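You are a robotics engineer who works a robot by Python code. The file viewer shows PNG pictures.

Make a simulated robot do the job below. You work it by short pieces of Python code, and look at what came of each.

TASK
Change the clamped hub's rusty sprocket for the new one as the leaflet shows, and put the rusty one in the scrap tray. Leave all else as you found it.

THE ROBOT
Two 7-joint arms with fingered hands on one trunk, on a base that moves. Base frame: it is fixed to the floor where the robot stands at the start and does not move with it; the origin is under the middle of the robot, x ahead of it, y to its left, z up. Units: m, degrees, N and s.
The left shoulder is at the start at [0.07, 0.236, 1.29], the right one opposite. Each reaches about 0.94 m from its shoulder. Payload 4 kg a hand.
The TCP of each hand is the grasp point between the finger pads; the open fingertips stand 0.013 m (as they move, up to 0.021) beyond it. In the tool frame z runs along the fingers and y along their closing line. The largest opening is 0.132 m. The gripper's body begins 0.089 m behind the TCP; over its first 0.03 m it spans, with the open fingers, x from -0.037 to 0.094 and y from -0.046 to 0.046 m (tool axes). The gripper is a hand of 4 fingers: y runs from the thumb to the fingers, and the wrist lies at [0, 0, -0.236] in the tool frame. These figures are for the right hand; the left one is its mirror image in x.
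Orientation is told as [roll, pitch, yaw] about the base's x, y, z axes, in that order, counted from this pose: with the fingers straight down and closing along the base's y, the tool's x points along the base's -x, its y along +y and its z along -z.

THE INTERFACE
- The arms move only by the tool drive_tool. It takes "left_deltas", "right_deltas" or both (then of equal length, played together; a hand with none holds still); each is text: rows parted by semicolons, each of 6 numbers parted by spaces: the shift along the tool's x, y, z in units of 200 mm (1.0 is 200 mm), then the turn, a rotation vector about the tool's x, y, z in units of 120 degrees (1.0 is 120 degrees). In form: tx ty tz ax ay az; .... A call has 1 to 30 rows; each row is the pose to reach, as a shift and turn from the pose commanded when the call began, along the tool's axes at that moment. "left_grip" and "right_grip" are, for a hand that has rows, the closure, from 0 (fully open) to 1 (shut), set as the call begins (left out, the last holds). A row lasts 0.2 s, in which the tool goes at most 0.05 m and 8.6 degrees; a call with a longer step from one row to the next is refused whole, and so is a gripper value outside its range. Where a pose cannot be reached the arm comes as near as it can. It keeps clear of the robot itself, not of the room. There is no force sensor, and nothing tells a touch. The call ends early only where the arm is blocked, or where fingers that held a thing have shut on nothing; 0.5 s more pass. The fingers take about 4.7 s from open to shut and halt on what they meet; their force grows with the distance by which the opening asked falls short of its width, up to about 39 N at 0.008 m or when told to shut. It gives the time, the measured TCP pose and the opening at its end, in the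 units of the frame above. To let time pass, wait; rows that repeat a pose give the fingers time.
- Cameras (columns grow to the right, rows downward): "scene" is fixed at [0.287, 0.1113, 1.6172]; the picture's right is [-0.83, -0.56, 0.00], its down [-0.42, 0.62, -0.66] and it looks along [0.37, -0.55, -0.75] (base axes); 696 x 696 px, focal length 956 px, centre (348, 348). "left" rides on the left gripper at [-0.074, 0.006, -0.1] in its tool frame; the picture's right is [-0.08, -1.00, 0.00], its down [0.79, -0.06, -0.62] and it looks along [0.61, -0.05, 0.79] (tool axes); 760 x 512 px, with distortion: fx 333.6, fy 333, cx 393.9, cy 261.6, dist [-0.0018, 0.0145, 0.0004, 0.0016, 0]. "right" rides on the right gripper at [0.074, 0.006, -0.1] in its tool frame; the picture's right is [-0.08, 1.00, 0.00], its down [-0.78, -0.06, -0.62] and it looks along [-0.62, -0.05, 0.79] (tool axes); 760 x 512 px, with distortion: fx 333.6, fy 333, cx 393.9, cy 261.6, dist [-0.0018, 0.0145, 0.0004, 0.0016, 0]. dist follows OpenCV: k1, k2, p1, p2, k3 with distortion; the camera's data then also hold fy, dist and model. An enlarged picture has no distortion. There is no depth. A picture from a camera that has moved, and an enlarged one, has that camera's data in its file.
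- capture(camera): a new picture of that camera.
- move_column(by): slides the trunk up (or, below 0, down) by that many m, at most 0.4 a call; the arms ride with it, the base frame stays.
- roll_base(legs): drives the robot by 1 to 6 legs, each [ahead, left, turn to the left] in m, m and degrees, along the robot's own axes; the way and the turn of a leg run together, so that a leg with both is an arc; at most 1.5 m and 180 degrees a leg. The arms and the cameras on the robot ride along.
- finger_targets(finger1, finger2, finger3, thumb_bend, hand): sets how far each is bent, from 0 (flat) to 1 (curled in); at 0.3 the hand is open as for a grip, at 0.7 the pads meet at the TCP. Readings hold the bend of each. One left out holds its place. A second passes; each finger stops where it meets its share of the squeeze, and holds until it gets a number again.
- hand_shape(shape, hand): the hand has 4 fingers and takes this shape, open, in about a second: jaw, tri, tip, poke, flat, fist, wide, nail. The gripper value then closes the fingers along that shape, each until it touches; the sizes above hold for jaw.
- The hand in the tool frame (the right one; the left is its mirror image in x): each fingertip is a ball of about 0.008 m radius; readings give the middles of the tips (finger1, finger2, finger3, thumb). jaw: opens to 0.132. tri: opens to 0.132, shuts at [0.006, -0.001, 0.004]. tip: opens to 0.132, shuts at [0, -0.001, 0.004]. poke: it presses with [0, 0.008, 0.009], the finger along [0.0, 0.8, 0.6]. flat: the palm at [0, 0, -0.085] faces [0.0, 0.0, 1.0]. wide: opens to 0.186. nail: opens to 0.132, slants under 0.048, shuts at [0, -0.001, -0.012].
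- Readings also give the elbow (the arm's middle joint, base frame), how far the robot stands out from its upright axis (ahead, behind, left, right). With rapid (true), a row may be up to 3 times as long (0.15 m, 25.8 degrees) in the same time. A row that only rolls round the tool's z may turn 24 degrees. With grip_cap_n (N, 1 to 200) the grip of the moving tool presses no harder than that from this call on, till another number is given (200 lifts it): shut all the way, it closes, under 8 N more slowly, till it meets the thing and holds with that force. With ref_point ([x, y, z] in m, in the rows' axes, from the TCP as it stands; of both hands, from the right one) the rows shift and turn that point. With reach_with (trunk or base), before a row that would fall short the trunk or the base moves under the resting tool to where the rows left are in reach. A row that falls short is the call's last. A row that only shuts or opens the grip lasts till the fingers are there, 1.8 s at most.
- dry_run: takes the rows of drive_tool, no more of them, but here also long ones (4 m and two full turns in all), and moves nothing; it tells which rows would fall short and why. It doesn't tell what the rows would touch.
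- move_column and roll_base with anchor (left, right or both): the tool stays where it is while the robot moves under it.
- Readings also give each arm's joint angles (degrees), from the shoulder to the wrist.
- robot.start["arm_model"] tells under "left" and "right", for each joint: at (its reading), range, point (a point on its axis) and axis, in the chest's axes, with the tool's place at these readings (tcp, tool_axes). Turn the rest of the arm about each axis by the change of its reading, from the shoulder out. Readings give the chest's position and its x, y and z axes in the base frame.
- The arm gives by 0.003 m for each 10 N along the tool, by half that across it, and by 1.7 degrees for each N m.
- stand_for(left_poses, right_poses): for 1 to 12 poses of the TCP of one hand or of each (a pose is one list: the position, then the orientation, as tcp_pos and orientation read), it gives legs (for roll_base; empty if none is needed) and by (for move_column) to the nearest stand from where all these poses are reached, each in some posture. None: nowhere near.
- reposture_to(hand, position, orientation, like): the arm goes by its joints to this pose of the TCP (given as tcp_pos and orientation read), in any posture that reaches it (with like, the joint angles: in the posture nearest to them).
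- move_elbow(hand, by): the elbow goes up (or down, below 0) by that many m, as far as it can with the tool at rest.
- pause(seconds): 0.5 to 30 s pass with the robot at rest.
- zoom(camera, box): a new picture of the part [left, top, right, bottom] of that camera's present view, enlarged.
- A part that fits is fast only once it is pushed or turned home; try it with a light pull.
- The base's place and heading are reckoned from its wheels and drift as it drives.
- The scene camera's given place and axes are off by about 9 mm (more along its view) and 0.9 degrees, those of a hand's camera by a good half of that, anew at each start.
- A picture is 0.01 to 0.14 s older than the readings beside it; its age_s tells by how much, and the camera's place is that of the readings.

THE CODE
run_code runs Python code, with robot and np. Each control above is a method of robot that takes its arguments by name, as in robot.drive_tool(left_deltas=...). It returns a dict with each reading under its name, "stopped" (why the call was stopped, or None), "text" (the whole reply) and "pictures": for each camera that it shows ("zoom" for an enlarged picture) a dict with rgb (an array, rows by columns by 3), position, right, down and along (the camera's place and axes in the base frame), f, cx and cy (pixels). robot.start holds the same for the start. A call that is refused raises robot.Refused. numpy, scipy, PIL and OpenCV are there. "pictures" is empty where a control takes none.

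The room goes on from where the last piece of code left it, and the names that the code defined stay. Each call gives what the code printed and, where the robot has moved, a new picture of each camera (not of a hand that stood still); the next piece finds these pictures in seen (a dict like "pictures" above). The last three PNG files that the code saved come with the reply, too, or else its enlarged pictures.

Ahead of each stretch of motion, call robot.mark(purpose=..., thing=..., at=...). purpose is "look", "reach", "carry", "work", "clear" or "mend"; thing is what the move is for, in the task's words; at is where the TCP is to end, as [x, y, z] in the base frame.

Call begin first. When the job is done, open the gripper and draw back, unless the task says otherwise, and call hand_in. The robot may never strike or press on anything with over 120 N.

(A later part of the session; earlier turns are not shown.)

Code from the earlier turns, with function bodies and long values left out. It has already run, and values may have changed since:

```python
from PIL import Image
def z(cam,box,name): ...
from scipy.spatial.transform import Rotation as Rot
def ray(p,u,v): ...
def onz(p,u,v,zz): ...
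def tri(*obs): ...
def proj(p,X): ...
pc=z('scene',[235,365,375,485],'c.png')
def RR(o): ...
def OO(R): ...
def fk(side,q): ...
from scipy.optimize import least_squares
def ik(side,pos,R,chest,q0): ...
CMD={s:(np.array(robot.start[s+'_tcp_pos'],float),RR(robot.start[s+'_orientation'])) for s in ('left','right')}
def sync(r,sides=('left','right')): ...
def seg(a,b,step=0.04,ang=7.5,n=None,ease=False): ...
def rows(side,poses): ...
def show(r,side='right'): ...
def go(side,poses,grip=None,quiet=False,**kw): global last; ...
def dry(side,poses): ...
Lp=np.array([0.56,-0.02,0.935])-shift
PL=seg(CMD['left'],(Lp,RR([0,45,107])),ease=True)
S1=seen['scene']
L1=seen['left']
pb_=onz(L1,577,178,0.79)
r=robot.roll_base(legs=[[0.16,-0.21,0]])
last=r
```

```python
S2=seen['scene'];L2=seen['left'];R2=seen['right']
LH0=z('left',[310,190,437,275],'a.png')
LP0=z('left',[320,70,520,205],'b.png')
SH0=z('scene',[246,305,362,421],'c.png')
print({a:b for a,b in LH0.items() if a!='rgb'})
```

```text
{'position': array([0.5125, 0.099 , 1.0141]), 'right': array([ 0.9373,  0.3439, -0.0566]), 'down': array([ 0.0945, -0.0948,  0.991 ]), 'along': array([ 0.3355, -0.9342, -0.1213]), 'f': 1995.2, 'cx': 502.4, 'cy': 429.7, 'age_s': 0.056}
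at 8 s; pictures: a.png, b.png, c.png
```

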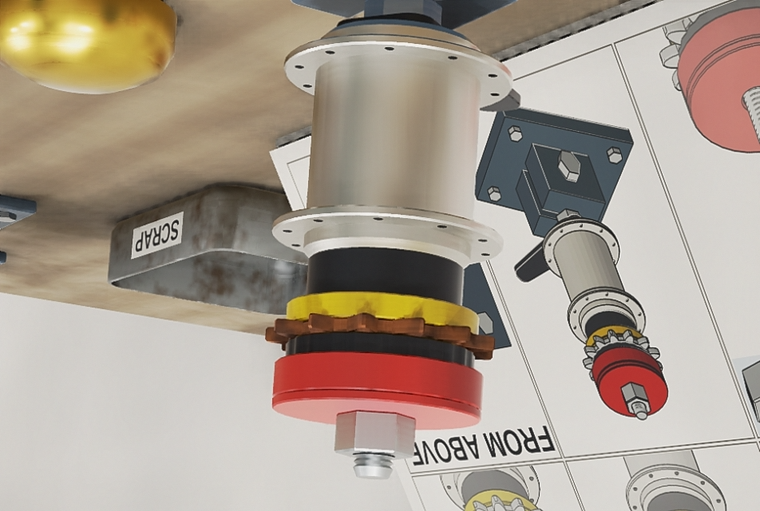

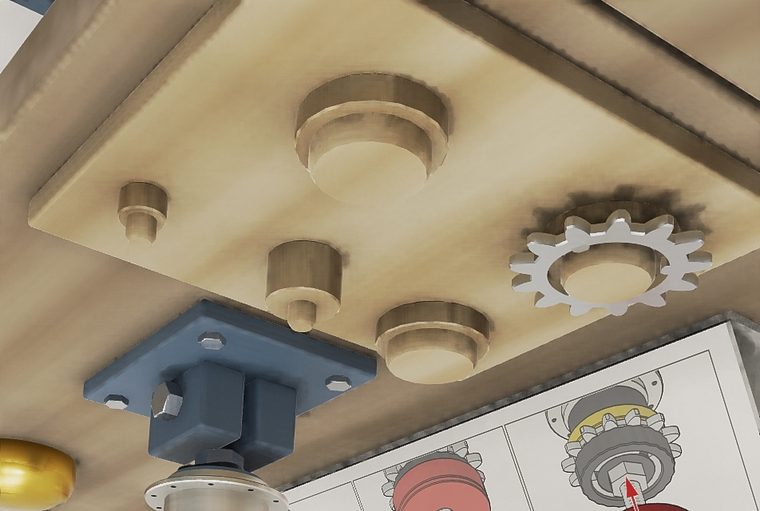

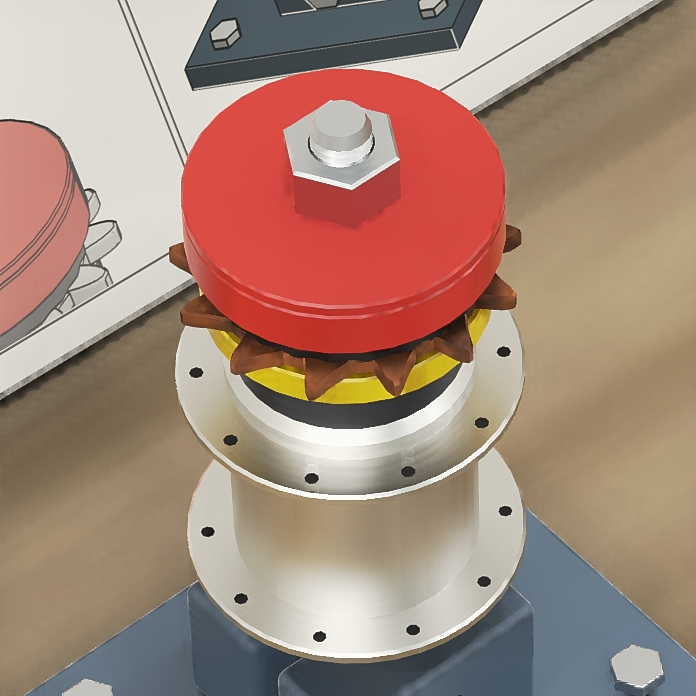

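```python
X,e=tri((SH0,341,120),(LH0,372,476));print('axle top',X,e)
cs=np.array([onz(SH0,u,v,X[2]-0.0055) for u,v in [(283,131),(293,174),(353,189),(399,157),(391,113)]])
c=onz(SH0,341,143.5,X[2]-0.0055)
print(np.degrees(np.arctan2(cs[:,1]-c[1],cs[:,0]-c[0])),np.linalg.norm(cs-c,axis=1))
print('leaflet BL',tri((S2,122,444),(L2,515,155)))
print('leaflet TR',tri((S2,342,25),(L2,399,318)))
hov=np.array([0.655,-0.365,1.03])
P=seg(CMD['right'],(hov,RR([0,0,-20])),ease=True)
dry('right',P)
ch=np.array(last['chest position'])
for y in (-80,-20,100,220): print(y,ik('right',np.array([0.655,-0.365,0.965]),RR([0,0,y]),ch,np.array([80,45,-70,90,-55,30,70-y])))
```

```text
axle top [ 0.65   -0.3591  0.9708] [0.005608564953428553, 0.005608564953428429]
[  17.9868   75.6488  136.8567 -163.2182 -105.5401] [0.0094 0.0096 0.0097 0.0094 0.0099]
leaflet BL (array([ 0.7943, -0.2343,  0.818 ]), [0.004991355295513911, 0.004991355295513698])
leaflet TR (array([ 0.8269, -0.6886,  1.0556]), [0.009464762231827697, 0.009464762231827465])
every row is in reach
right fingertips at the last pose, as now bent (base frame): [[0.657, -0.287, 1.025], [0.679, -0.295, 1.025], [0.7, -0.303, 1.025], [0.628, -0.435, 1.027]]
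-80 (array([ 94.,  35., -98., 105., -84.,   2., 150.]), 0.0, array([ 0.5258, -0.6142,  1.308 ]))
-20 (array([ 94.,  35., -98., 105., -84.,   2.,  90.]), 0.0, array([ 0.5258, -0.6143,  1.308 ]))
100 (array([ 94.,  35., -98., 105., -84.,   2., -30.]), 0.0, array([ 0.5257, -0.6144,  1.308 ]))
220 (array([  94.,   35.,  -98.,  105.,  -84.,    2., -150.]), 0.0, array([ 0.5258, -0.6143,  1.308 ]))
at 8 s; pictures: scene
```

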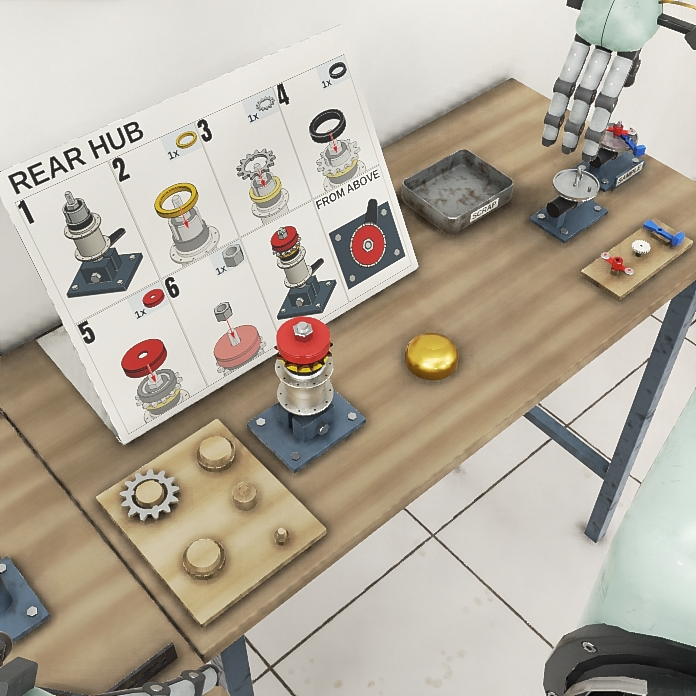

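```python
robot.mark(purpose='reach',thing='hub nut',at=[0.652,-0.362,0.97])
hov=np.array([0.653,-0.363,1.02])
P=seg(CMD['right'],(hov,RR([0,0,-43.5])),ease=True,step=0.035)
d=robot.dry_run(right_deltas=rows('right',P))['text'];print(d)
if 'every row' in d:
    r=robot.hand_shape(shape='tip',hand='right');show(r)
    r=go('right',P,grip=0.68)
```

```text
right hand would fall short: row 17 (row 17: joint 1, 2 at its end (1 is at the shoulder); short by 0.006 m and 1.0 degrees; another posture of the arm reaches the last pose; with reach_with the robot looks for a place from which the rows are in reach)
right fingertips at the last pose, as now bent (base frame): [[0.686, -0.293, 1.015], [0.702, -0.309, 1.015], [0.719, -0.325, 1.015], [0.6, -0.417, 1.017]]
at 8 s; pictures: scene
```

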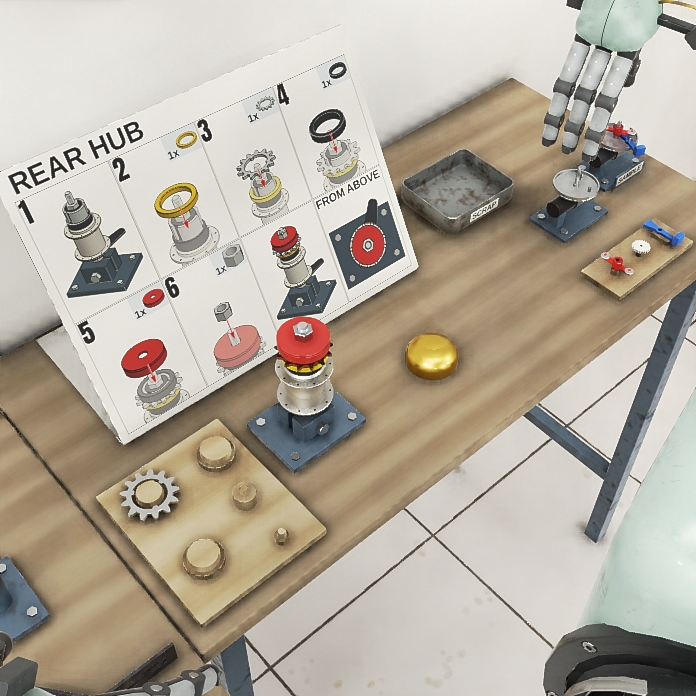

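```python
q0=np.array(last['right_joint angles'])
hov=np.array([0.653,-0.363,1.04])
q1,e,_=ik('right',hov,RR([0,0,-43.5]),ch,np.array([112,33,-108,105,-78,15,113.]))
print(q1,e)
for t in np.linspace(0,1,11):
    p,R,el=fk('right',q0+(q1-q0)*t);p=p+ch
    print(round(t,1),p,OO(R).round(0),'dist to leaflet foot line',round((np.array([0.794,-0.234])-p[:2])@[0.968,-0.25],3),el+ch)
```

```text
[ 112.   34. -108.  108.  -79.   15.  117.] 0.0
0.0 [ 0.5391 -0.7791  1.0234] [-0. -0. -0.] dist to leaflet foot line 0.111 [ 0.2628 -0.7612  1.4193]
0.1 [ 0.5295 -0.7545  0.9902] [  8.  -0. -13.] dist to leaflet foot line 0.126 [ 0.2419 -0.7775  1.3743]
0.2 [ 0.536  -0.7091  0.9594] [ 15.   3. -22.] dist to leaflet foot line 0.131 [ 0.2401 -0.7861  1.3264]
0.3 [ 0.5541 -0.6487  0.9386] [ 21.   8. -28.] dist to leaflet foot line 0.129 [ 0.2571 -0.7867  1.2826]
0.4 [ 0.577  -0.5807  0.9314] [ 24.  14. -31.] dist to leaflet foot line 0.123 [ 0.2902 -0.7797  1.2492]
0.5 [ 0.5985 -0.5123  0.9371] [ 25.  18. -32.] dist to leaflet foot line 0.12 [ 0.3345 -0.7653  1.2311]
0.6 [ 0.6147 -0.4508  0.9519] [ 23.  21. -32.] dist to leaflet foot line 0.119 [ 0.384  -0.7441  1.2314]
0.7 [ 0.6253 -0.4021  0.9711] [ 18.  21. -33.] dist to leaflet foot line 0.121 [ 0.4321 -0.717   1.2506]
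0.8 [ 0.6334 -0.3705  0.9919] [ 12.  17. -36.] dist to leaflet foot line 0.121 [ 0.4724 -0.6848  1.2872]
0.9 [ 0.6433 -0.3584  1.0145] [  6.  10. -39.] dist to leaflet foot line 0.115 [ 0.4997 -0.6485  1.3375]
1.0 [ 0.6586 -0.3659  1.0427] [  1.  -1. -44.] dist to leaflet foot line 0.098 [ 0.5102 -0.6088  1.3965]
at 8 s; pictures: none, as the robot has not moved
```

```python
mid=np.array([0.575,-0.42,1.08])
q1,e,_=ik('right',mid,RR([0,0,-20]),ch,np.array([116,42,-112,115,-76,15,85.]))
print(q1,e)
for t in np.linspace(0,1,11):
    p,R,el=fk('right',q0+(q1-q0)*t);p=p+ch
    print(round(t,1),p,OO(R).round(0),'fingers',p+R@[0,0.11,0],round((np.array([0.794,-0.234])-p[:2])@[0.968,-0.25],3))
```

```text
[ 122.   48. -109.  127.  -81.   20.   98.] 0.0
0.0 [ 0.5391 -0.7791  1.0234] [-0. -0. -0.] fingers [ 0.5392 -0.669   1.0233] 0.111
0.1 [ 0.5274 -0.7491  1.0005] [  7.  -1. -10.] fingers [ 0.5453 -0.6415  1.0142] 0.129
0.2 [ 0.53   -0.7019  0.9804] [ 14.   1. -16.] fingers [ 0.5599 -0.5996  1.0079] 0.139
0.3 [ 0.5421 -0.6433  0.9696] [ 21.   4. -19.] fingers [ 0.5788 -0.5471  1.0084] 0.141
0.4 [ 0.5574 -0.5801  0.9705] [ 25.   7. -20.] fingers [ 0.5969 -0.4885  1.0168] 0.143
0.5 [ 0.5699 -0.5192  0.9816] [ 27.  10. -19.] fingers [ 0.6095 -0.4293  1.0311] 0.146
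0.6 [ 0.5766 -0.4669  0.9991] [ 27.  12. -17.] fingers [ 0.6145 -0.3755  1.0472] 0.152
0.7 [ 0.5778 -0.4282  1.0187] [ 23.  12. -15.] fingers [ 0.6132 -0.333   1.0608] 0.161
0.8 [ 0.5762 -0.4069  1.0379] [ 17.  10. -15.] fingers [ 0.6096 -0.307   1.0695] 0.168
0.9 [ 0.5754 -0.4046  1.0571] [  9.   6. -17.] fingers [ 0.6095 -0.3014  1.0743] 0.169
1.0 [ 0.5779 -0.421   1.0796] [  1.  -0. -21.] fingers [ 0.6171 -0.3182  1.0807] 0.162
at 8 s; pictures: none, as the robot has not moved
```

```python
robot.mark(purpose='reach',thing='hub nut',at=[0.652,-0.362,0.97])
r=robot.reposture_to(hand='right',position=mid.tolist(),orientation=[0,0,-20],like=q1.tolist());last=r
sync(r,('right',));show(r)
```

```text
t 13.6 stopped None pos [0.5749, -0.4199, 1.0802] ori [-0.1, 0.1, -20.1] open 0.1319 
  bend [0.3, 0.3, 0.3, 0.3] tips [[0.0232, 0.0744, 0.0052], [0.0007, 0.0739, 0.005], [-0.0232, 0.074, 0.0052], [0.0006, -0.0746, 0.0037]] 
  q [128.0, 45.9, -115.6, 128.4, -76.3, 21.7, 99.3] cmd [ 0.5749 -0.4199  1.0802] [ -0.1   0.1 -20.1] chest [0.1591, -0.2057, 1.2895]
at 14 s; pictures: scene, right
```

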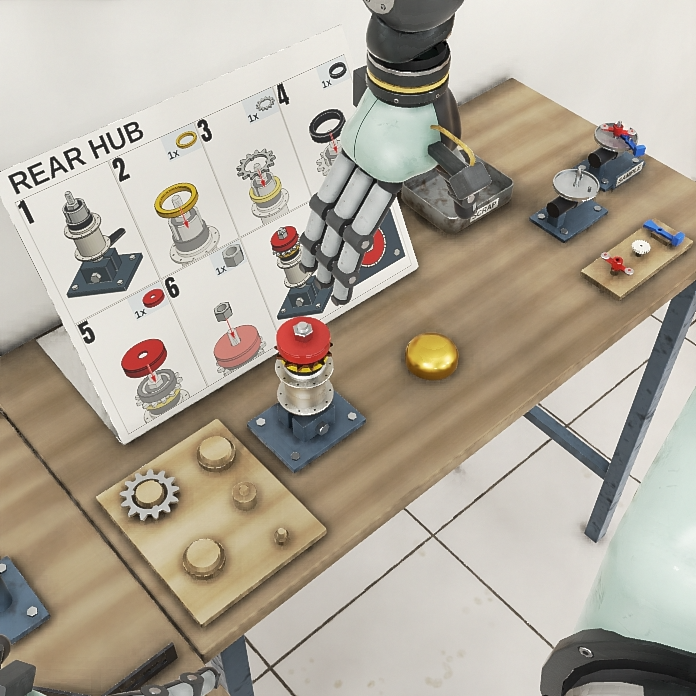

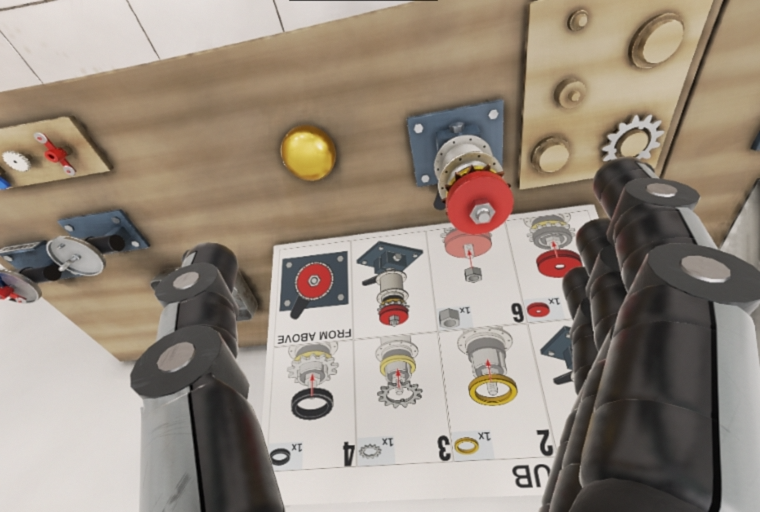

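```python
R3=seen['right'];R3pose=(np.array(last['right_tcp_pos']),RR(last['right_orientation']))
RH3=z('right',[365,90,590,242],'a.png')
RP3=z('right',[490,0,790-30,182],'b.png')
SP3=z('scene',[100,410,340,650],'c.png')
```

```text
at 14 s; pictures: a.png, b.png, c.png
```

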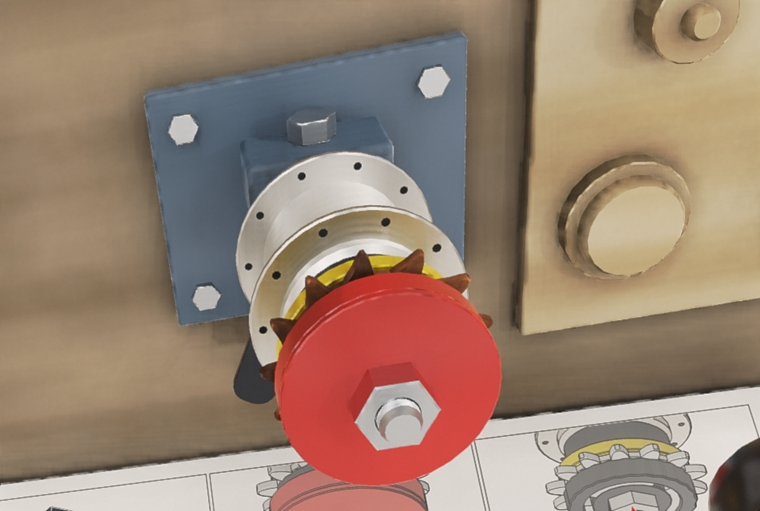

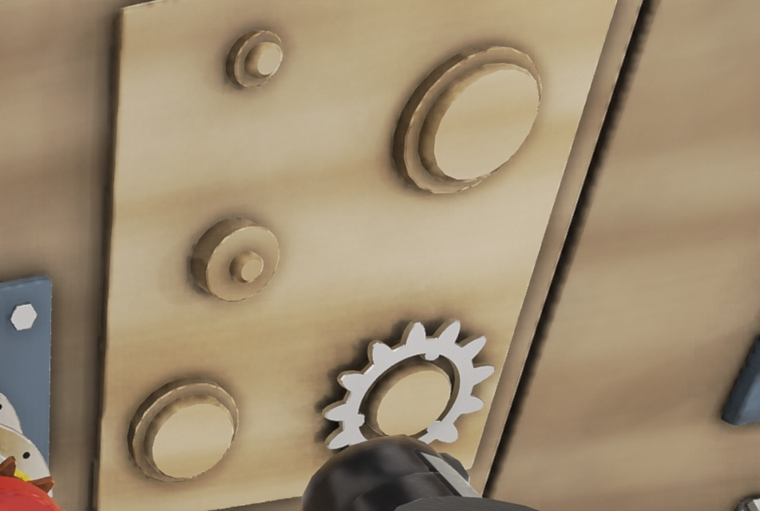

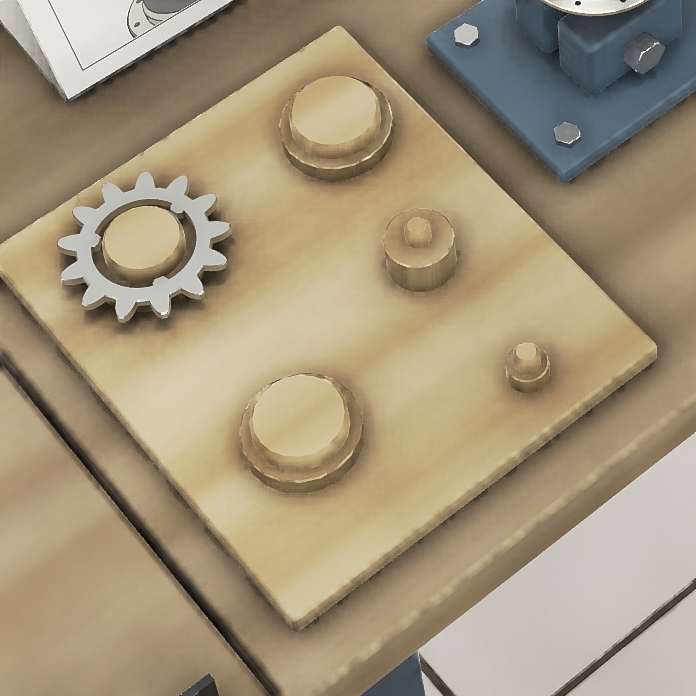

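```python
OBS=[]
def ob(cam,p,**k):
    for n,(u,v) in k.items(): OBS.append((cam,p,n,u,v))
ob('S',SH0,axle=(341,119));ob('L',LH0,axle=(372.5,476));ob('R',RH3,axle=(403,431),bFL=(434,82),bFR=(183,129),pcap=(705,21),pA=(636,230))
ob('S',SP3,bFL=(567,132),bBL=(466,33),pnut=(526,351),pcap=(418,225),pA=(334,110),pB=(298,415),pnew=(141,237),cFR=(657,347))
ob('S',pc,bFR=(583,303))
ob('L',LP0,bFL=(212,343),bBL=(339,385.5),bFR=(116,404),pnut=(141,238),pcap=(302,327),pA=(429,366),pB=(367,173),pnew=(609,281),cFR=(29,224))
ob('R',RP3,bFL=(23.5,317),pnut=(266,59),pcap=(249,267),pA=(193,440),pB=(487,122),pnew=(414,400),cFR=(123,8))
def corr(p,d):
    B=np.stack([p['right'],p['down'],p['along']],1)
    U,_,Vt=np.linalg.svd(B);B=U@Vt
    q=dict(p);q['position']=np.array(p['position'])+B@d[:3]
    B2=B@Rot.from_rotvec(d[3:]).as_matrix()
    q['right'],q['down'],q['along']=B2.T
    return q
CAL={c:np.zeros(6) for c in 'SLR'};PT={}
KNOWN={}
def BA(extra=None,verbose=True):
    names=sorted({o[2] for o in OBS})
    x0=[CAL[c] for c in 'SLR']
    for n in names:
        x0.append(KNOWN[n][0] if n in KNOWN else tri(*[(corr(o[1],CAL[o[0]]),o[3],o[4]) for o in OBS if o[2]==n])[0])
    x0=np.concatenate(x0)
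    def f(x):
        cal={c:x[6*i:6*i+6] for i,c in enumerate('SLR')};P={n:x[18+3*i:21+3*i] for i,n in enumerate(names)}
        res=[];cache={}
        for c,p,n,u,v in OBS:
            if id(p) not in cache: cache[id(p)]=corr(p,cal[c])
            q=cache[id(p)]
            dist=(P[n]-q['position'])@q['along']
            res+=list((proj(q,P[n])-[u,v])/q['f']*dist/0.0003)
        res+=list(cal['S']/np.array([.012,.012,.018,.016,.016,.016]))
        for c in 'LR': res+=list(cal[c]/np.array([.004,.004,.006,.008,.008,.008]))
        for n in KNOWN:
            if n in P: res+=list((P[n]-KNOWN[n][0])/KNOWN[n][1])
        res+=[(P['bFL'][2]-P['bFR'][2])/.0003,(P['bFL'][2]-P['bBL'][2])/.0003]
        m=(P['bFR']+P['bBL'])/2
        res+=list((m-P['axle'])[:2]/0.0005)
        if extra: res+=list(extra(cal,P))
        return np.array(res)
    s=least_squares(f,x0,x_scale=0.001,loss='soft_l1',f_scale=2)
    cov=np.linalg.inv(s.jac.T@s.jac);sd=np.sqrt(np.diag(cov))
    for i,c in enumerate('SLR'):
        CAL[c]=s.x[6*i:6*i+6];print(c,(CAL[c][:3]*1000).round(1),np.degrees(CAL[c][3:]).round(2))
    for i,n in enumerate(names):
        PT[n]=s.x[18+3*i:21+3*i]
        if verbose: print(n,PT[n],(sd[18+3*i:21+3*i]*1000).round(1),[(o[0],round(float(np.hypot(*s.fun[2*j:2*j+2]))*.3,2)) for j,o in enumerate(OBS) if o[2]==n])
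BA()
```

```text
S [ 16.9  -4.8 -13.6] [ 0.08 -0.04 -0.75]
L [ 1.8 -0.2  6. ] [ 0.54  0.08 -0.05]
R [ 1.8 -1.8 -2.5] [-0.53 -0.42 -0.16]
axle [ 0.6539 -0.3817  0.9613] [3.9 4.1 4. ] [('S', 0.23), ('L', 0.12), ('R', 0.21)]
bBL [ 0.692  -0.3506  0.8132] [4.1 4.1 5.2] [('S', 0.05), ('L', 0.1)]
bFL [ 0.6351 -0.3364  0.8133] [3.8 4.  5.2] [('R', 0.2), ('S', 0.14), ('L', 0.19), ('R', 0.18)]
bFR [ 0.6159 -0.4125  0.8134] [3.8 4.4 5.2] [('R', 0.12), ('S', 0.13), ('L', 0.02)]
cFR [ 0.5588 -0.2849  0.8108] [3.5 3.8 5. ] [('S', 0.32), ('L', 0.29), ('R', 0.03)]
pA [ 0.7022 -0.2899  0.8266] [4.1 3.9 5. ] [('R', 0.24), ('S', 0.25), ('L', 0.47), ('R', 0.21)]
pB [ 0.6336 -0.1899  0.8266] [3.6 3.8 4.9] [('S', 0.11), ('L', 0.51), ('R', 0.35)]
pcap [ 0.644  -0.2656  0.8344] [3.7 3.8 4.8] [('R', 0.5), ('S', 0.05), ('L', 0.69), ('R', 0.38)]
pnew [ 0.722  -0.2115  0.8259] [4.1 3.9 5. ] [('S', 0.2), ('L', 0.23), ('R', 0.5)]
pnut [ 0.5878 -0.2514  0.8254] [3.5 3.7 4.9] [('S', 0.35), ('L', 0.22), ('R', 0.13)]
at 14 s; pictures: none, as the robot has not moved
```

```python
robot.mark(purpose='reach',thing='hub nut',at=[0.654,-0.382,0.962])
r=robot.hand_shape(shape='tip',hand='right');show(r)
P=seg(CMD['right'],(np.array([0.654,-0.382,0.995]),RR([0,0,-43.5])),n=12,ease=True)
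r=go('right',P,grip=0.74)
```

```text
t 14.5 stopped None pos [0.575, -0.4199, 1.0802] ori [-0.1, 0.1, -20.1] open 0.132 
  bend [0.05, 0.3, 0.05, 0.26] tips [[0.0233, 0.0992, -0.0086], [0.0007, 0.0739, 0.005], [-0.0225, 0.0994, -0.009], [0.0005, -0.0756, 0.0044]] 
  q [128.0, 45.9, -115.6, 128.4, -76.3, 21.7, 99.3] cmd [ 0.5749 -0.4199  1.0802] [ -0.1   0.1 -20.1] chest [0.1591, -0.2057, 1.2895]
t 17.3 stopped None pos [0.655, -0.38, 0.9944] ori [0.1, 0.0, -43.2] open 0.0365 
  bend [0.01, 0.6, 0.01, 0.59] tips [[0.0235, 0.1018, -0.0104], [-0.0007, 0.025, 0.0044], [-0.0223, 0.1013, -0.0113], [0.0, -0.0278, 0.0028]] 
  q [115.1, 33.5, -120.6, 110.5, -67.4, 13.7, 117.3] cmd [ 0.654 -0.382  0.995] [  0.    0.  -43.5] chest [0.1586, -0.2064, 1.2905]
at 17 s; pictures: scene, right
```

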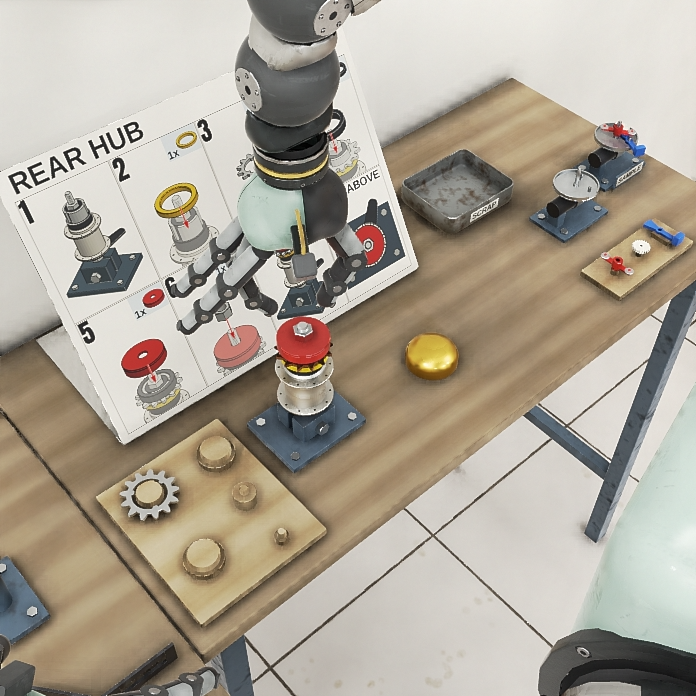

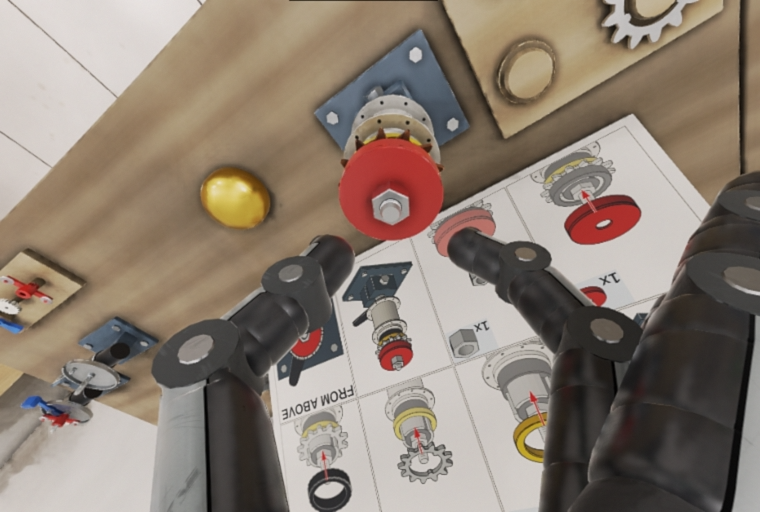

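```python
R4=seen['right'];r4=last
RH4=z('right',[280,20,620,280],'a.png')
LH4=z('left',[310,235,437,320],'b.png')
SH4=z('scene',[235,265,365,395],'c.png')
print({a:b for a,b in LH4.items() if a!='rgb'})
```

```text
{'position': array([0.5141, 0.1014, 1.0131]), 'right': array([ 0.9377,  0.3427, -0.0576]), 'down': array([ 0.095 , -0.0934,  0.9911]), 'along': array([ 0.3343, -0.9348, -0.1201]), 'f': 1995.2, 'cx': 502.4, 'cy': 160.0, 'age_s': 0.031}
at 17 s; pictures: a.png, b.png, c.png
```

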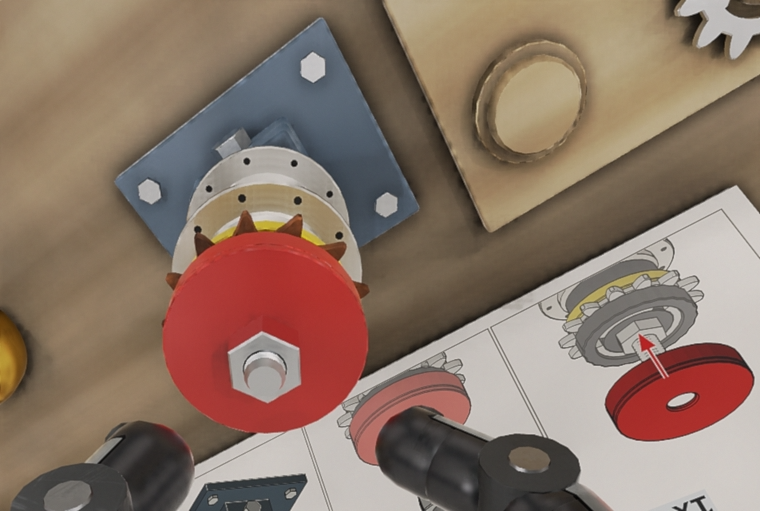

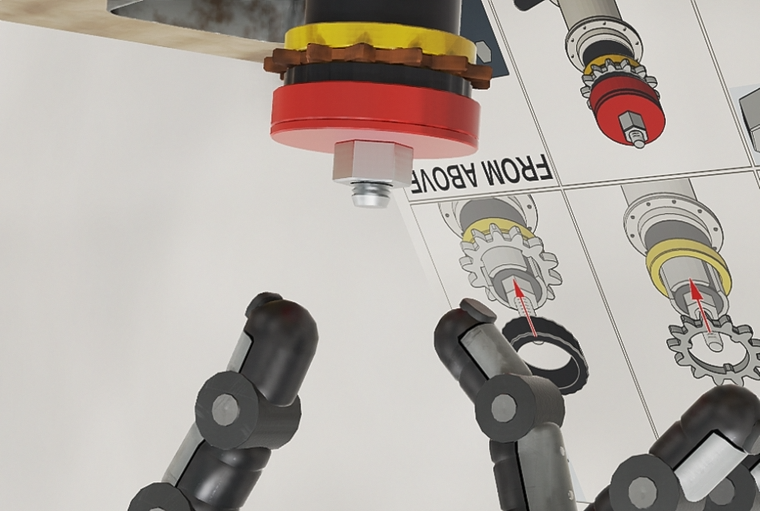

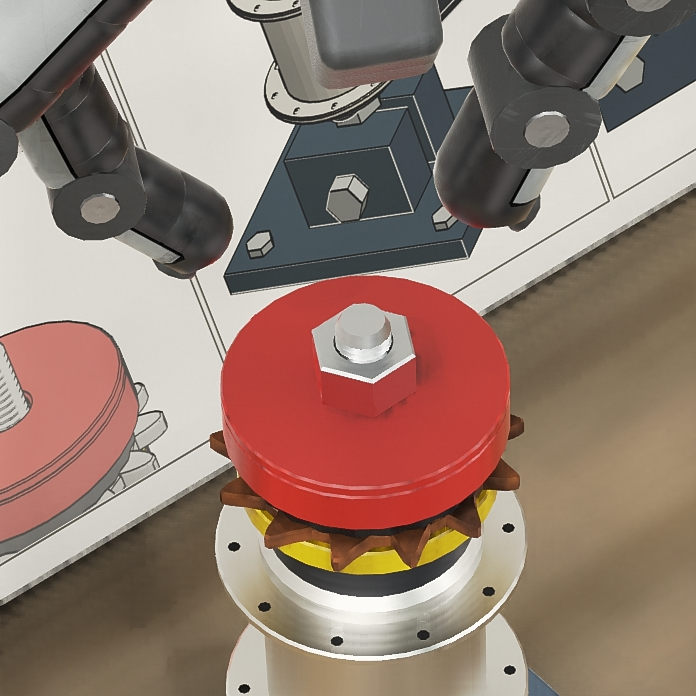

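```python
def pose(r): return np.array(r['right_tcp_pos']),RR(r['right_orientation'])
pp,Rr=pose(r4);tips=np.array(r4['right_fingertips'])
KNOWN['f4']=(pp+Rr@tips[1],0.0007);KNOWN['t4']=(pp+Rr@tips[3],0.0007)
def asL0(p,du=0,dv=0):
    q=dict(p)
    for k in ('position','right','down','along'): q[k]=LH0[k]
    q['cx']=p['cx']+du*p['f']/1995.2;q['cy']=p['cy']+dv*p['f']/1995.2
    return q
LH4r=asL0(LH4,-2,-0.3)
ob('L',LH4r,f4=(466,340),t4=(281,336))
ob('S',SH4,f4=(186,224),t4=(487,174),axle=(362,321))
ob('R',RH4,f4=(424,453),t4=(141,473),axle=(265.5,382),bFL=(313,67),bFR=(149.5,191),bBL=(387,205),pA=(538,107))
BA()
print('mid tips',(PT['f4']+PT['t4'])/2,'axle',PT['axle'])
c=PT['axle']
for nm,(u,v) in dict(nuttop=(371.5,183),captop=(373,146),capbot=(376,102),sprtop=(377,76),sprbot=(378,64),yelbot=(379,39)).items():
    o,d=ray(corr(LH4r,CAL['L']),u,v);t=((c-o)[:2]@d[:2])/(d[:2]@d[:2]);print(nm,o+t*d)
q=corr(RH4,CAL['R'])
cs=np.array([onz(q,u,v,c[2]-0.0055) for u,v in [(262,331),(299,348),(301,385),(267,403),(232,387),(228,351)]])
cc=cs.mean(0);print(cc,np.degrees(np.arctan2(cs[:,1]-cc[1],cs[:,0]-cc[0]))%60,np.linalg.norm(cs-cc,axis=1))
```

```text
S [19.5 -5.6 -9. ] [-0.01 -0.04 -0.6 ]
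L [ 1.4 -3.1  9.1] [ 0.57 -0.08 -0.05]
R [-1.2 -3.6  1.6] [-0.45 -0.47 -0.05]
axle [ 0.6529 -0.3848  0.9578] [0.5 0.6 0.6] [('S', 0.16), ('L', 0.23), ('R', 0.34), ('S', 0.2), ('R', 0.16)]
bBL [ 0.691  -0.354   0.8098] [0.6 0.7 1.1] [('S', 0.06), ('L', 0.16), ('R', 0.17)]
bFL [ 0.6342 -0.3396  0.8099] [0.7 0.8 1.1] [('R', 0.21), ('S', 0.14), ('L', 0.21), ('R', 0.19), ('R', 0.03)]
bFR [ 0.6149 -0.4153  0.81  ] [0.7 0.7 1.1] [('R', 0.07), ('S', 0.22), ('L', 0.14), ('R', 0.31)]
cFR [ 0.5582 -0.2881  0.8073] [1.  1.1 1.2] [('S', 0.37), ('L', 0.2), ('R', 0.12)]
f4 [ 0.6725 -0.3618  0.9905] [0.5 0.6 0.6] [('L', 0.29), ('S', 0.12), ('R', 0.51)]
pA [ 0.7015 -0.2934  0.823 ] [0.7 0.9 1.1] [('R', 0.1), ('S', 0.28), ('L', 0.37), ('R', 0.18), ('R', 0.24)]
pB [ 0.6332 -0.1933  0.823 ] [1.  1.4 1.3] [('S', 0.14), ('L', 0.47), ('R', 0.3)]
pcap [ 0.6433 -0.2689  0.8309] [0.8 1.1 1.1] [('R', 0.51), ('S', 0.05), ('L', 0.74), ('R', 0.39)]
pnew [ 0.7216 -0.215   0.8223] [1.  1.2 1.3] [('S', 0.23), ('L', 0.31), ('R', 0.72)]
pnut [ 0.5872 -0.2546  0.8219] [0.9 1.2 1.2] [('S', 0.33), ('L', 0.23), ('R', 0.13)]
t4 [ 0.6362 -0.4007  0.9913] [0.5 0.5 0.6] [('L', 0.26), ('S', 0.26), ('R', 0.6)]
mid tips [ 0.6543 -0.3812  0.9909] axle [ 0.6529 -0.3848  0.9578]
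nuttop [ 0.6528 -0.3849  0.9522]
captop [ 0.6526 -0.3849  0.9429]
capbot [ 0.6526 -0.3849  0.9318]
sprtop [ 0.6524 -0.385   0.9252]
sprbot [ 0.6524 -0.385   0.9221]
yelbot [ 0.6523 -0.385   0.9157]
[ 0.6524 -0.3844  0.9523] [15.5431 15.6795 14.2924 14.7917 14.824  14.1967] [0.0097 0.0096 0.0099 0.0097 0.0096 0.0097]
at 17 s; pictures: none, as the robot has not moved
```

```python
NUT=np.array([0.6519,-0.3858,0.9588])
P=seg(CMD['right'],(NUT+[0,0,0.015],RR([0,0,-45.4])),n=2)
P+=seg(P[-1],(NUT,RR([0,0,-45.4])),n=3,ease=True)
r=go('right',P,grip=0.81)
r5=r
RH5=z('right',[310,205,490,326],'a.png')
LH5=z('left',[310,220,437,305],'b.png')
SH5=z('scene',[246,280,362,396],'c.png')
```

```text
t 18.8 stopped None pos [0.6526, -0.3855, 0.9569] ori [0.1, 0.2, -45.0] open 0.0245 
  bend [0.01, 0.63, 0.01, 0.63] tips [[0.023, 0.102, -0.0124], [-0.0004, 0.0198, 0.0045], [-0.0234, 0.1021, -0.0121], [-0.0001, -0.0216, 0.0043]] 
  q [110.8, 33.6, -121.8, 109.6, -65.5, 9.7, 118.3] cmd [ 0.6519 -0.3858  0.9588] [  0.    0.  -45.4] chest [0.1585, -0.2064, 1.2905]
at 19 s; pictures: scene, right, a.png, b.png, c.png
```

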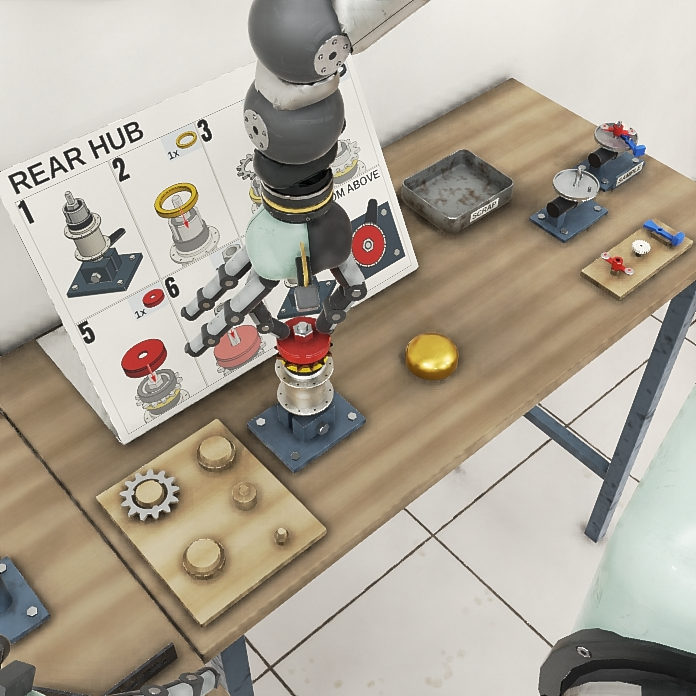

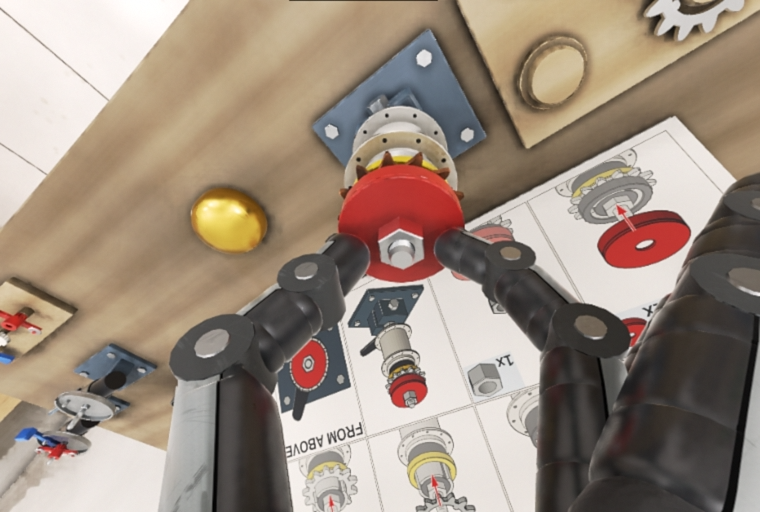

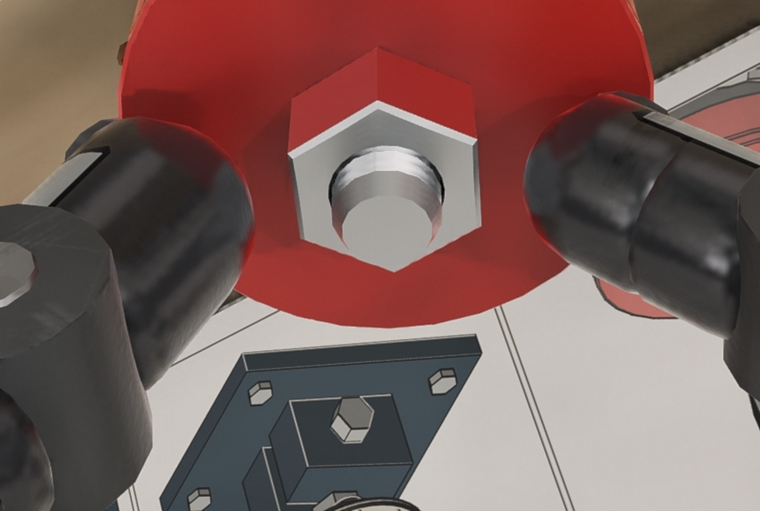

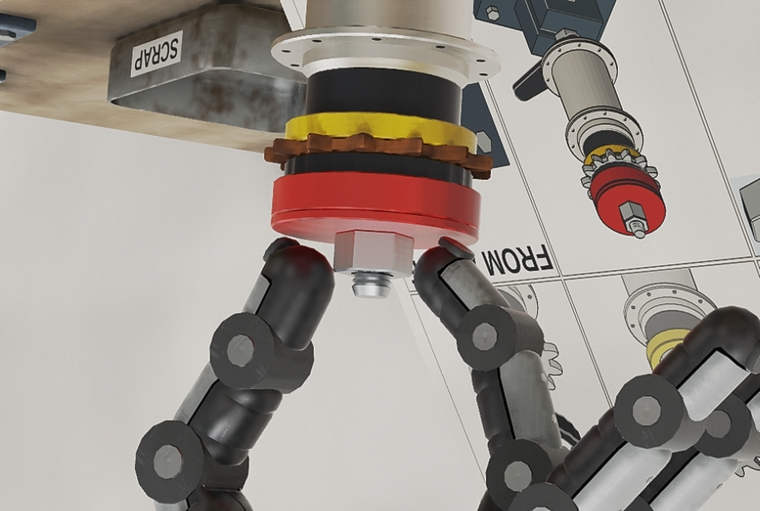

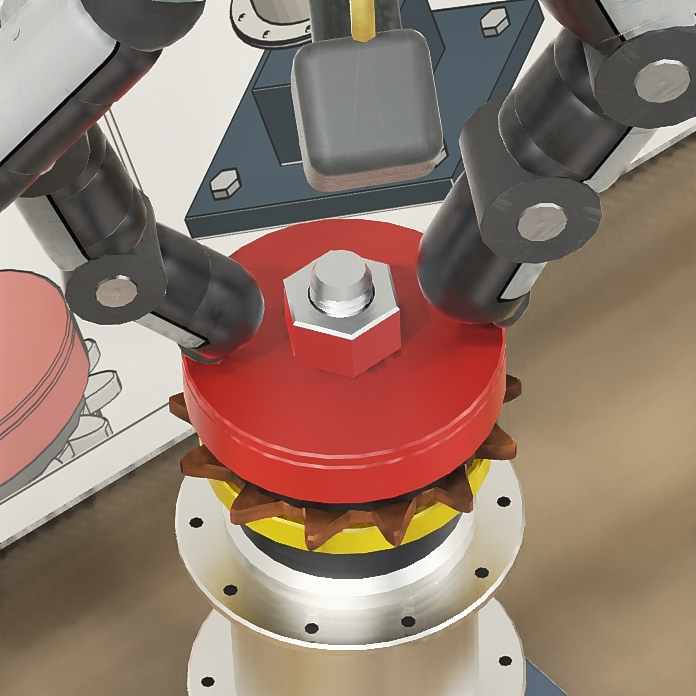

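```python
def hold(n=1,side='right'): return [CMD[side]]*n
def yaw(): return OO(CMD['right'][1])[2]
def turn(deg,dz=0,rate=20,start=None):
    p,R=start or CMD['right'];n=int(np.ceil(abs(deg)/rate))
    return [(p+np.array([0,0,dz*i/n]),Rot.from_euler('z',deg*i/n,degrees=True).as_matrix()@R) for i in range(1,n+1)]
def look3(rb=[310,205,490,326],lb=[310,220,437,305],sb=[246,280,362,396]):
    return z('right',rb,'a.png'),z('left',lb,'b.png'),z('scene',sb,'c.png')
r=go('right',hold(2),grip=1.0,grip_cap_n=12)
V6=look3()
if r['right_opening']>0.012:
    robot.mark(purpose='work',thing='hub nut',at=NUT.tolist())
    r=go('right',turn(60,rate=12))
    V7=look3()
```

```text
t 20.2 stopped None pos [0.6522, -0.3843, 0.9594] ori [0.1, 0.1, -45.1] open 0.0123 
  bend [0.11, 0.67, 0.11, 0.66] tips [[0.0232, 0.0915, -0.0027], [0.0, 0.0139, 0.0044], [-0.0225, 0.0924, -0.0027], [-0.0003, -0.0156, 0.004]] 
  q [110.8, 33.6, -121.8, 109.6, -65.5, 9.7, 118.3] cmd [ 0.6519 -0.3858  0.9588] [  0.    0.  -45.4] chest [0.1583, -0.2064, 1.2906]
t 21.9 stopped None pos [0.653, -0.3851, 0.9619] ori [0.2, 0.0, 15.0] open 0.0112 
  bend [0.12, 0.69, 0.12, 0.67] tips [[0.0233, 0.0909, -0.0033], [0.0, 0.0099, 0.0032], [-0.0238, 0.0913, -0.0028], [-0.0005, -0.012, 0.0025]] 
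  q [114.4, 32.0, -126.7, 110.3, -61.2, 11.6, 59.6] cmd [ 0.6519 -0.3858  0.9588] [ 0.   0.  14.6] chest [0.1583, -0.2055, 1.2897]
at 22 s; pictures: scene, right, a.png, b.png, c.png
```

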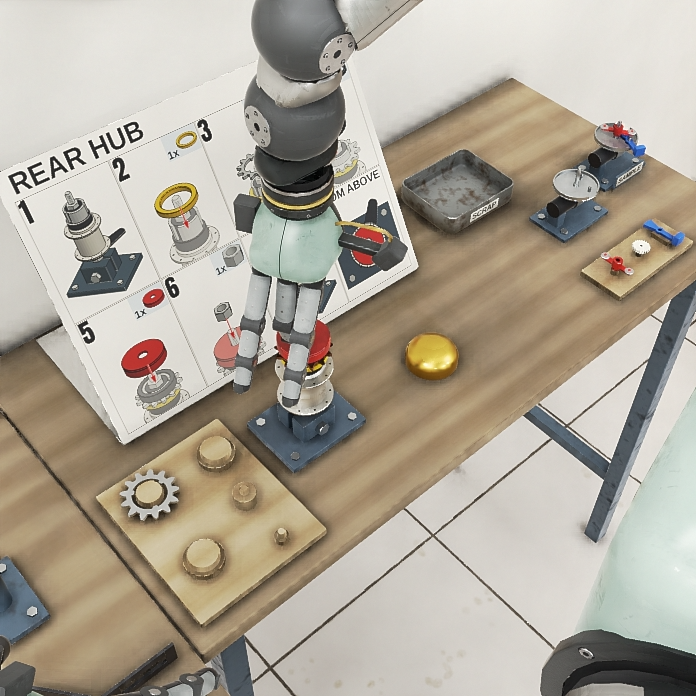

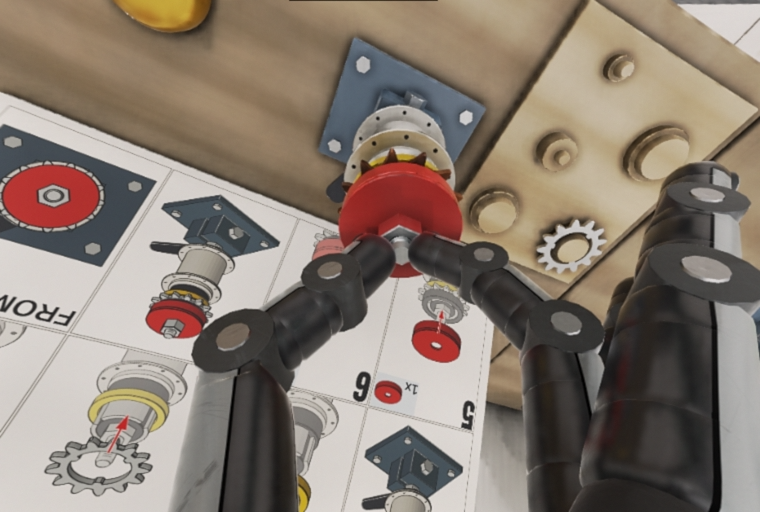

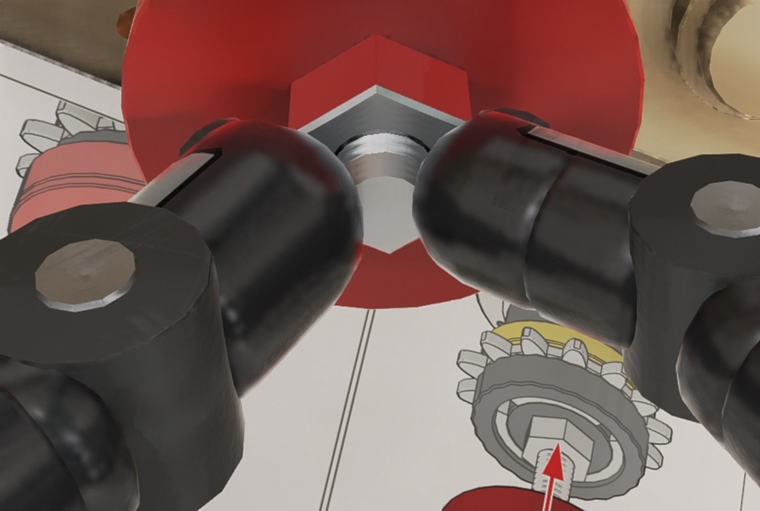

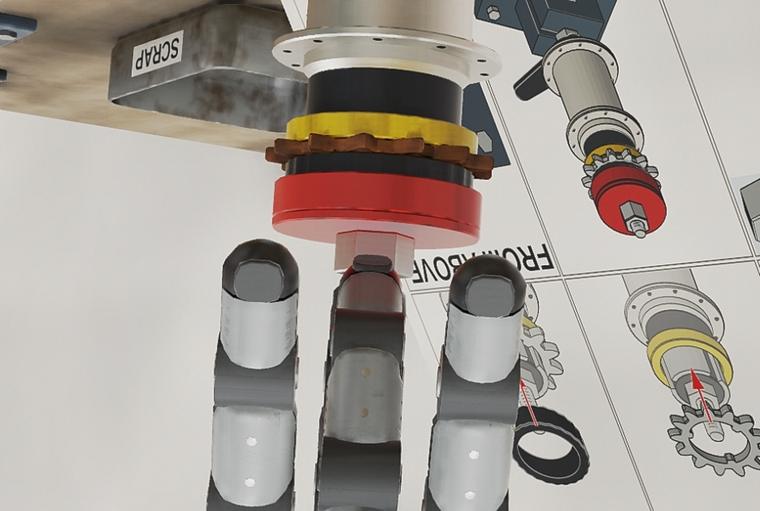

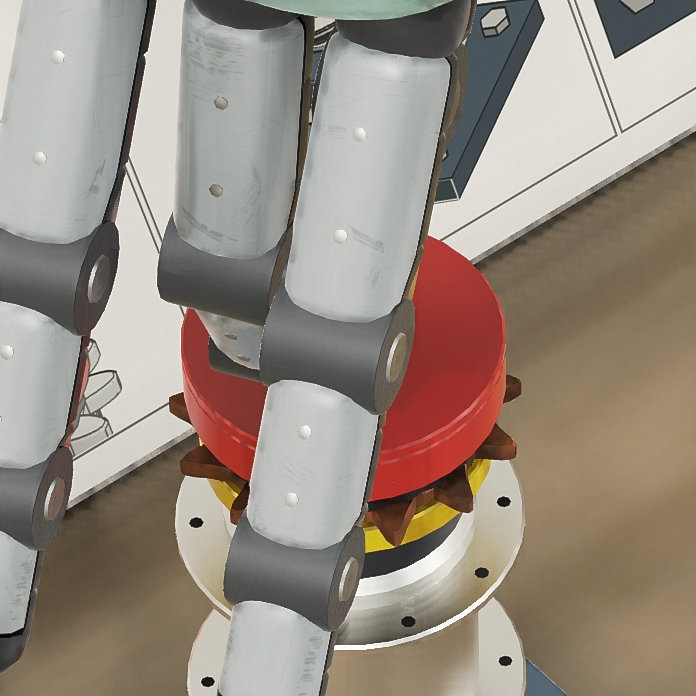

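```python
for p,n in zip(V6,'abc'): Image.fromarray(p['rgb']).save(n+'.png')
```

```text
at 22 s; pictures: a.png, b.png, c.png
```

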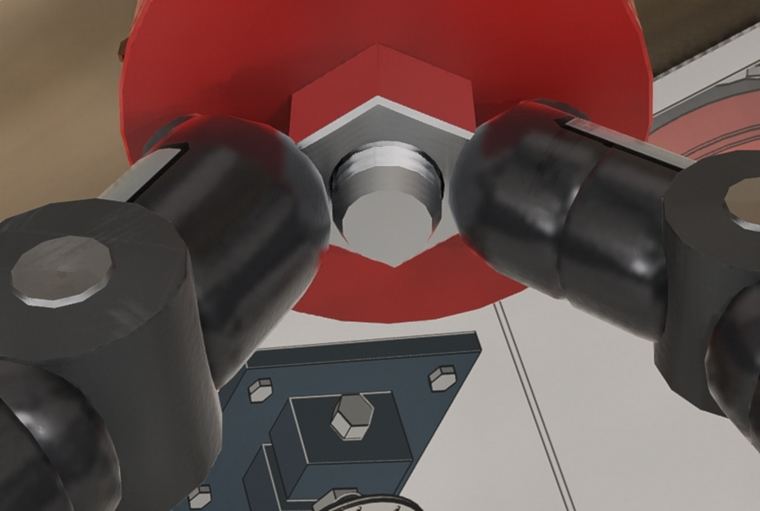

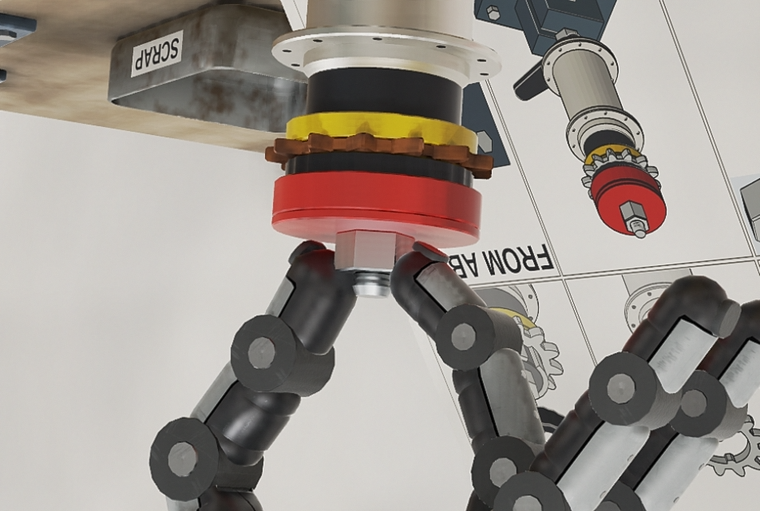

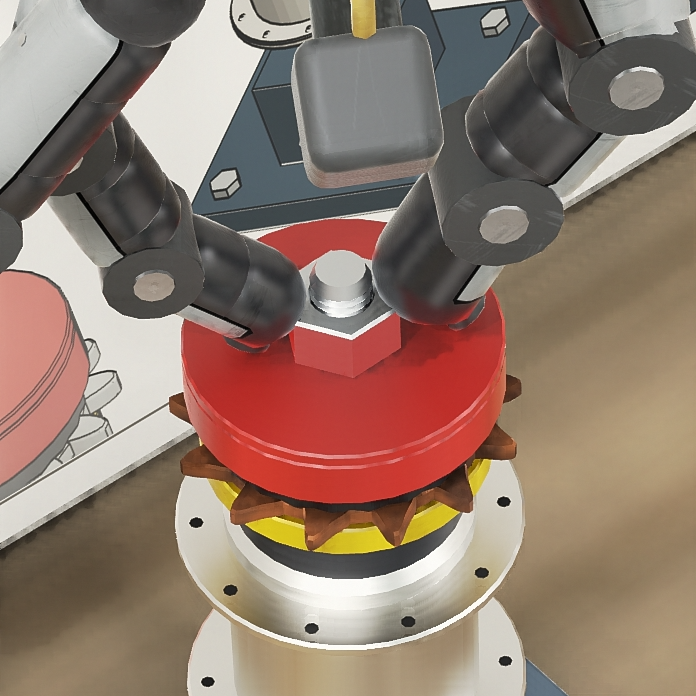

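```python
def crop(p,box,s):
    return np.array(Image.fromarray(p['rgb']).crop(box).resize((int((box[2]-box[0])*s),int((box[3]-box[1])*s)),Image.BICUBIC))
Image.fromarray(np.vstack([crop(p,(310,215,440,285),6) for p in (LH5,V6[1],V7[1])])).save('a.png')
Image.fromarray(np.vstack([crop(p,(260,20,500,200),3) for p in (V6[0],V7[0])])).save('b.png')
p=z('scene',[195,280,295,380],'c.png')
```

```text
at 22 s; pictures: a.png, b.png, c.png
```

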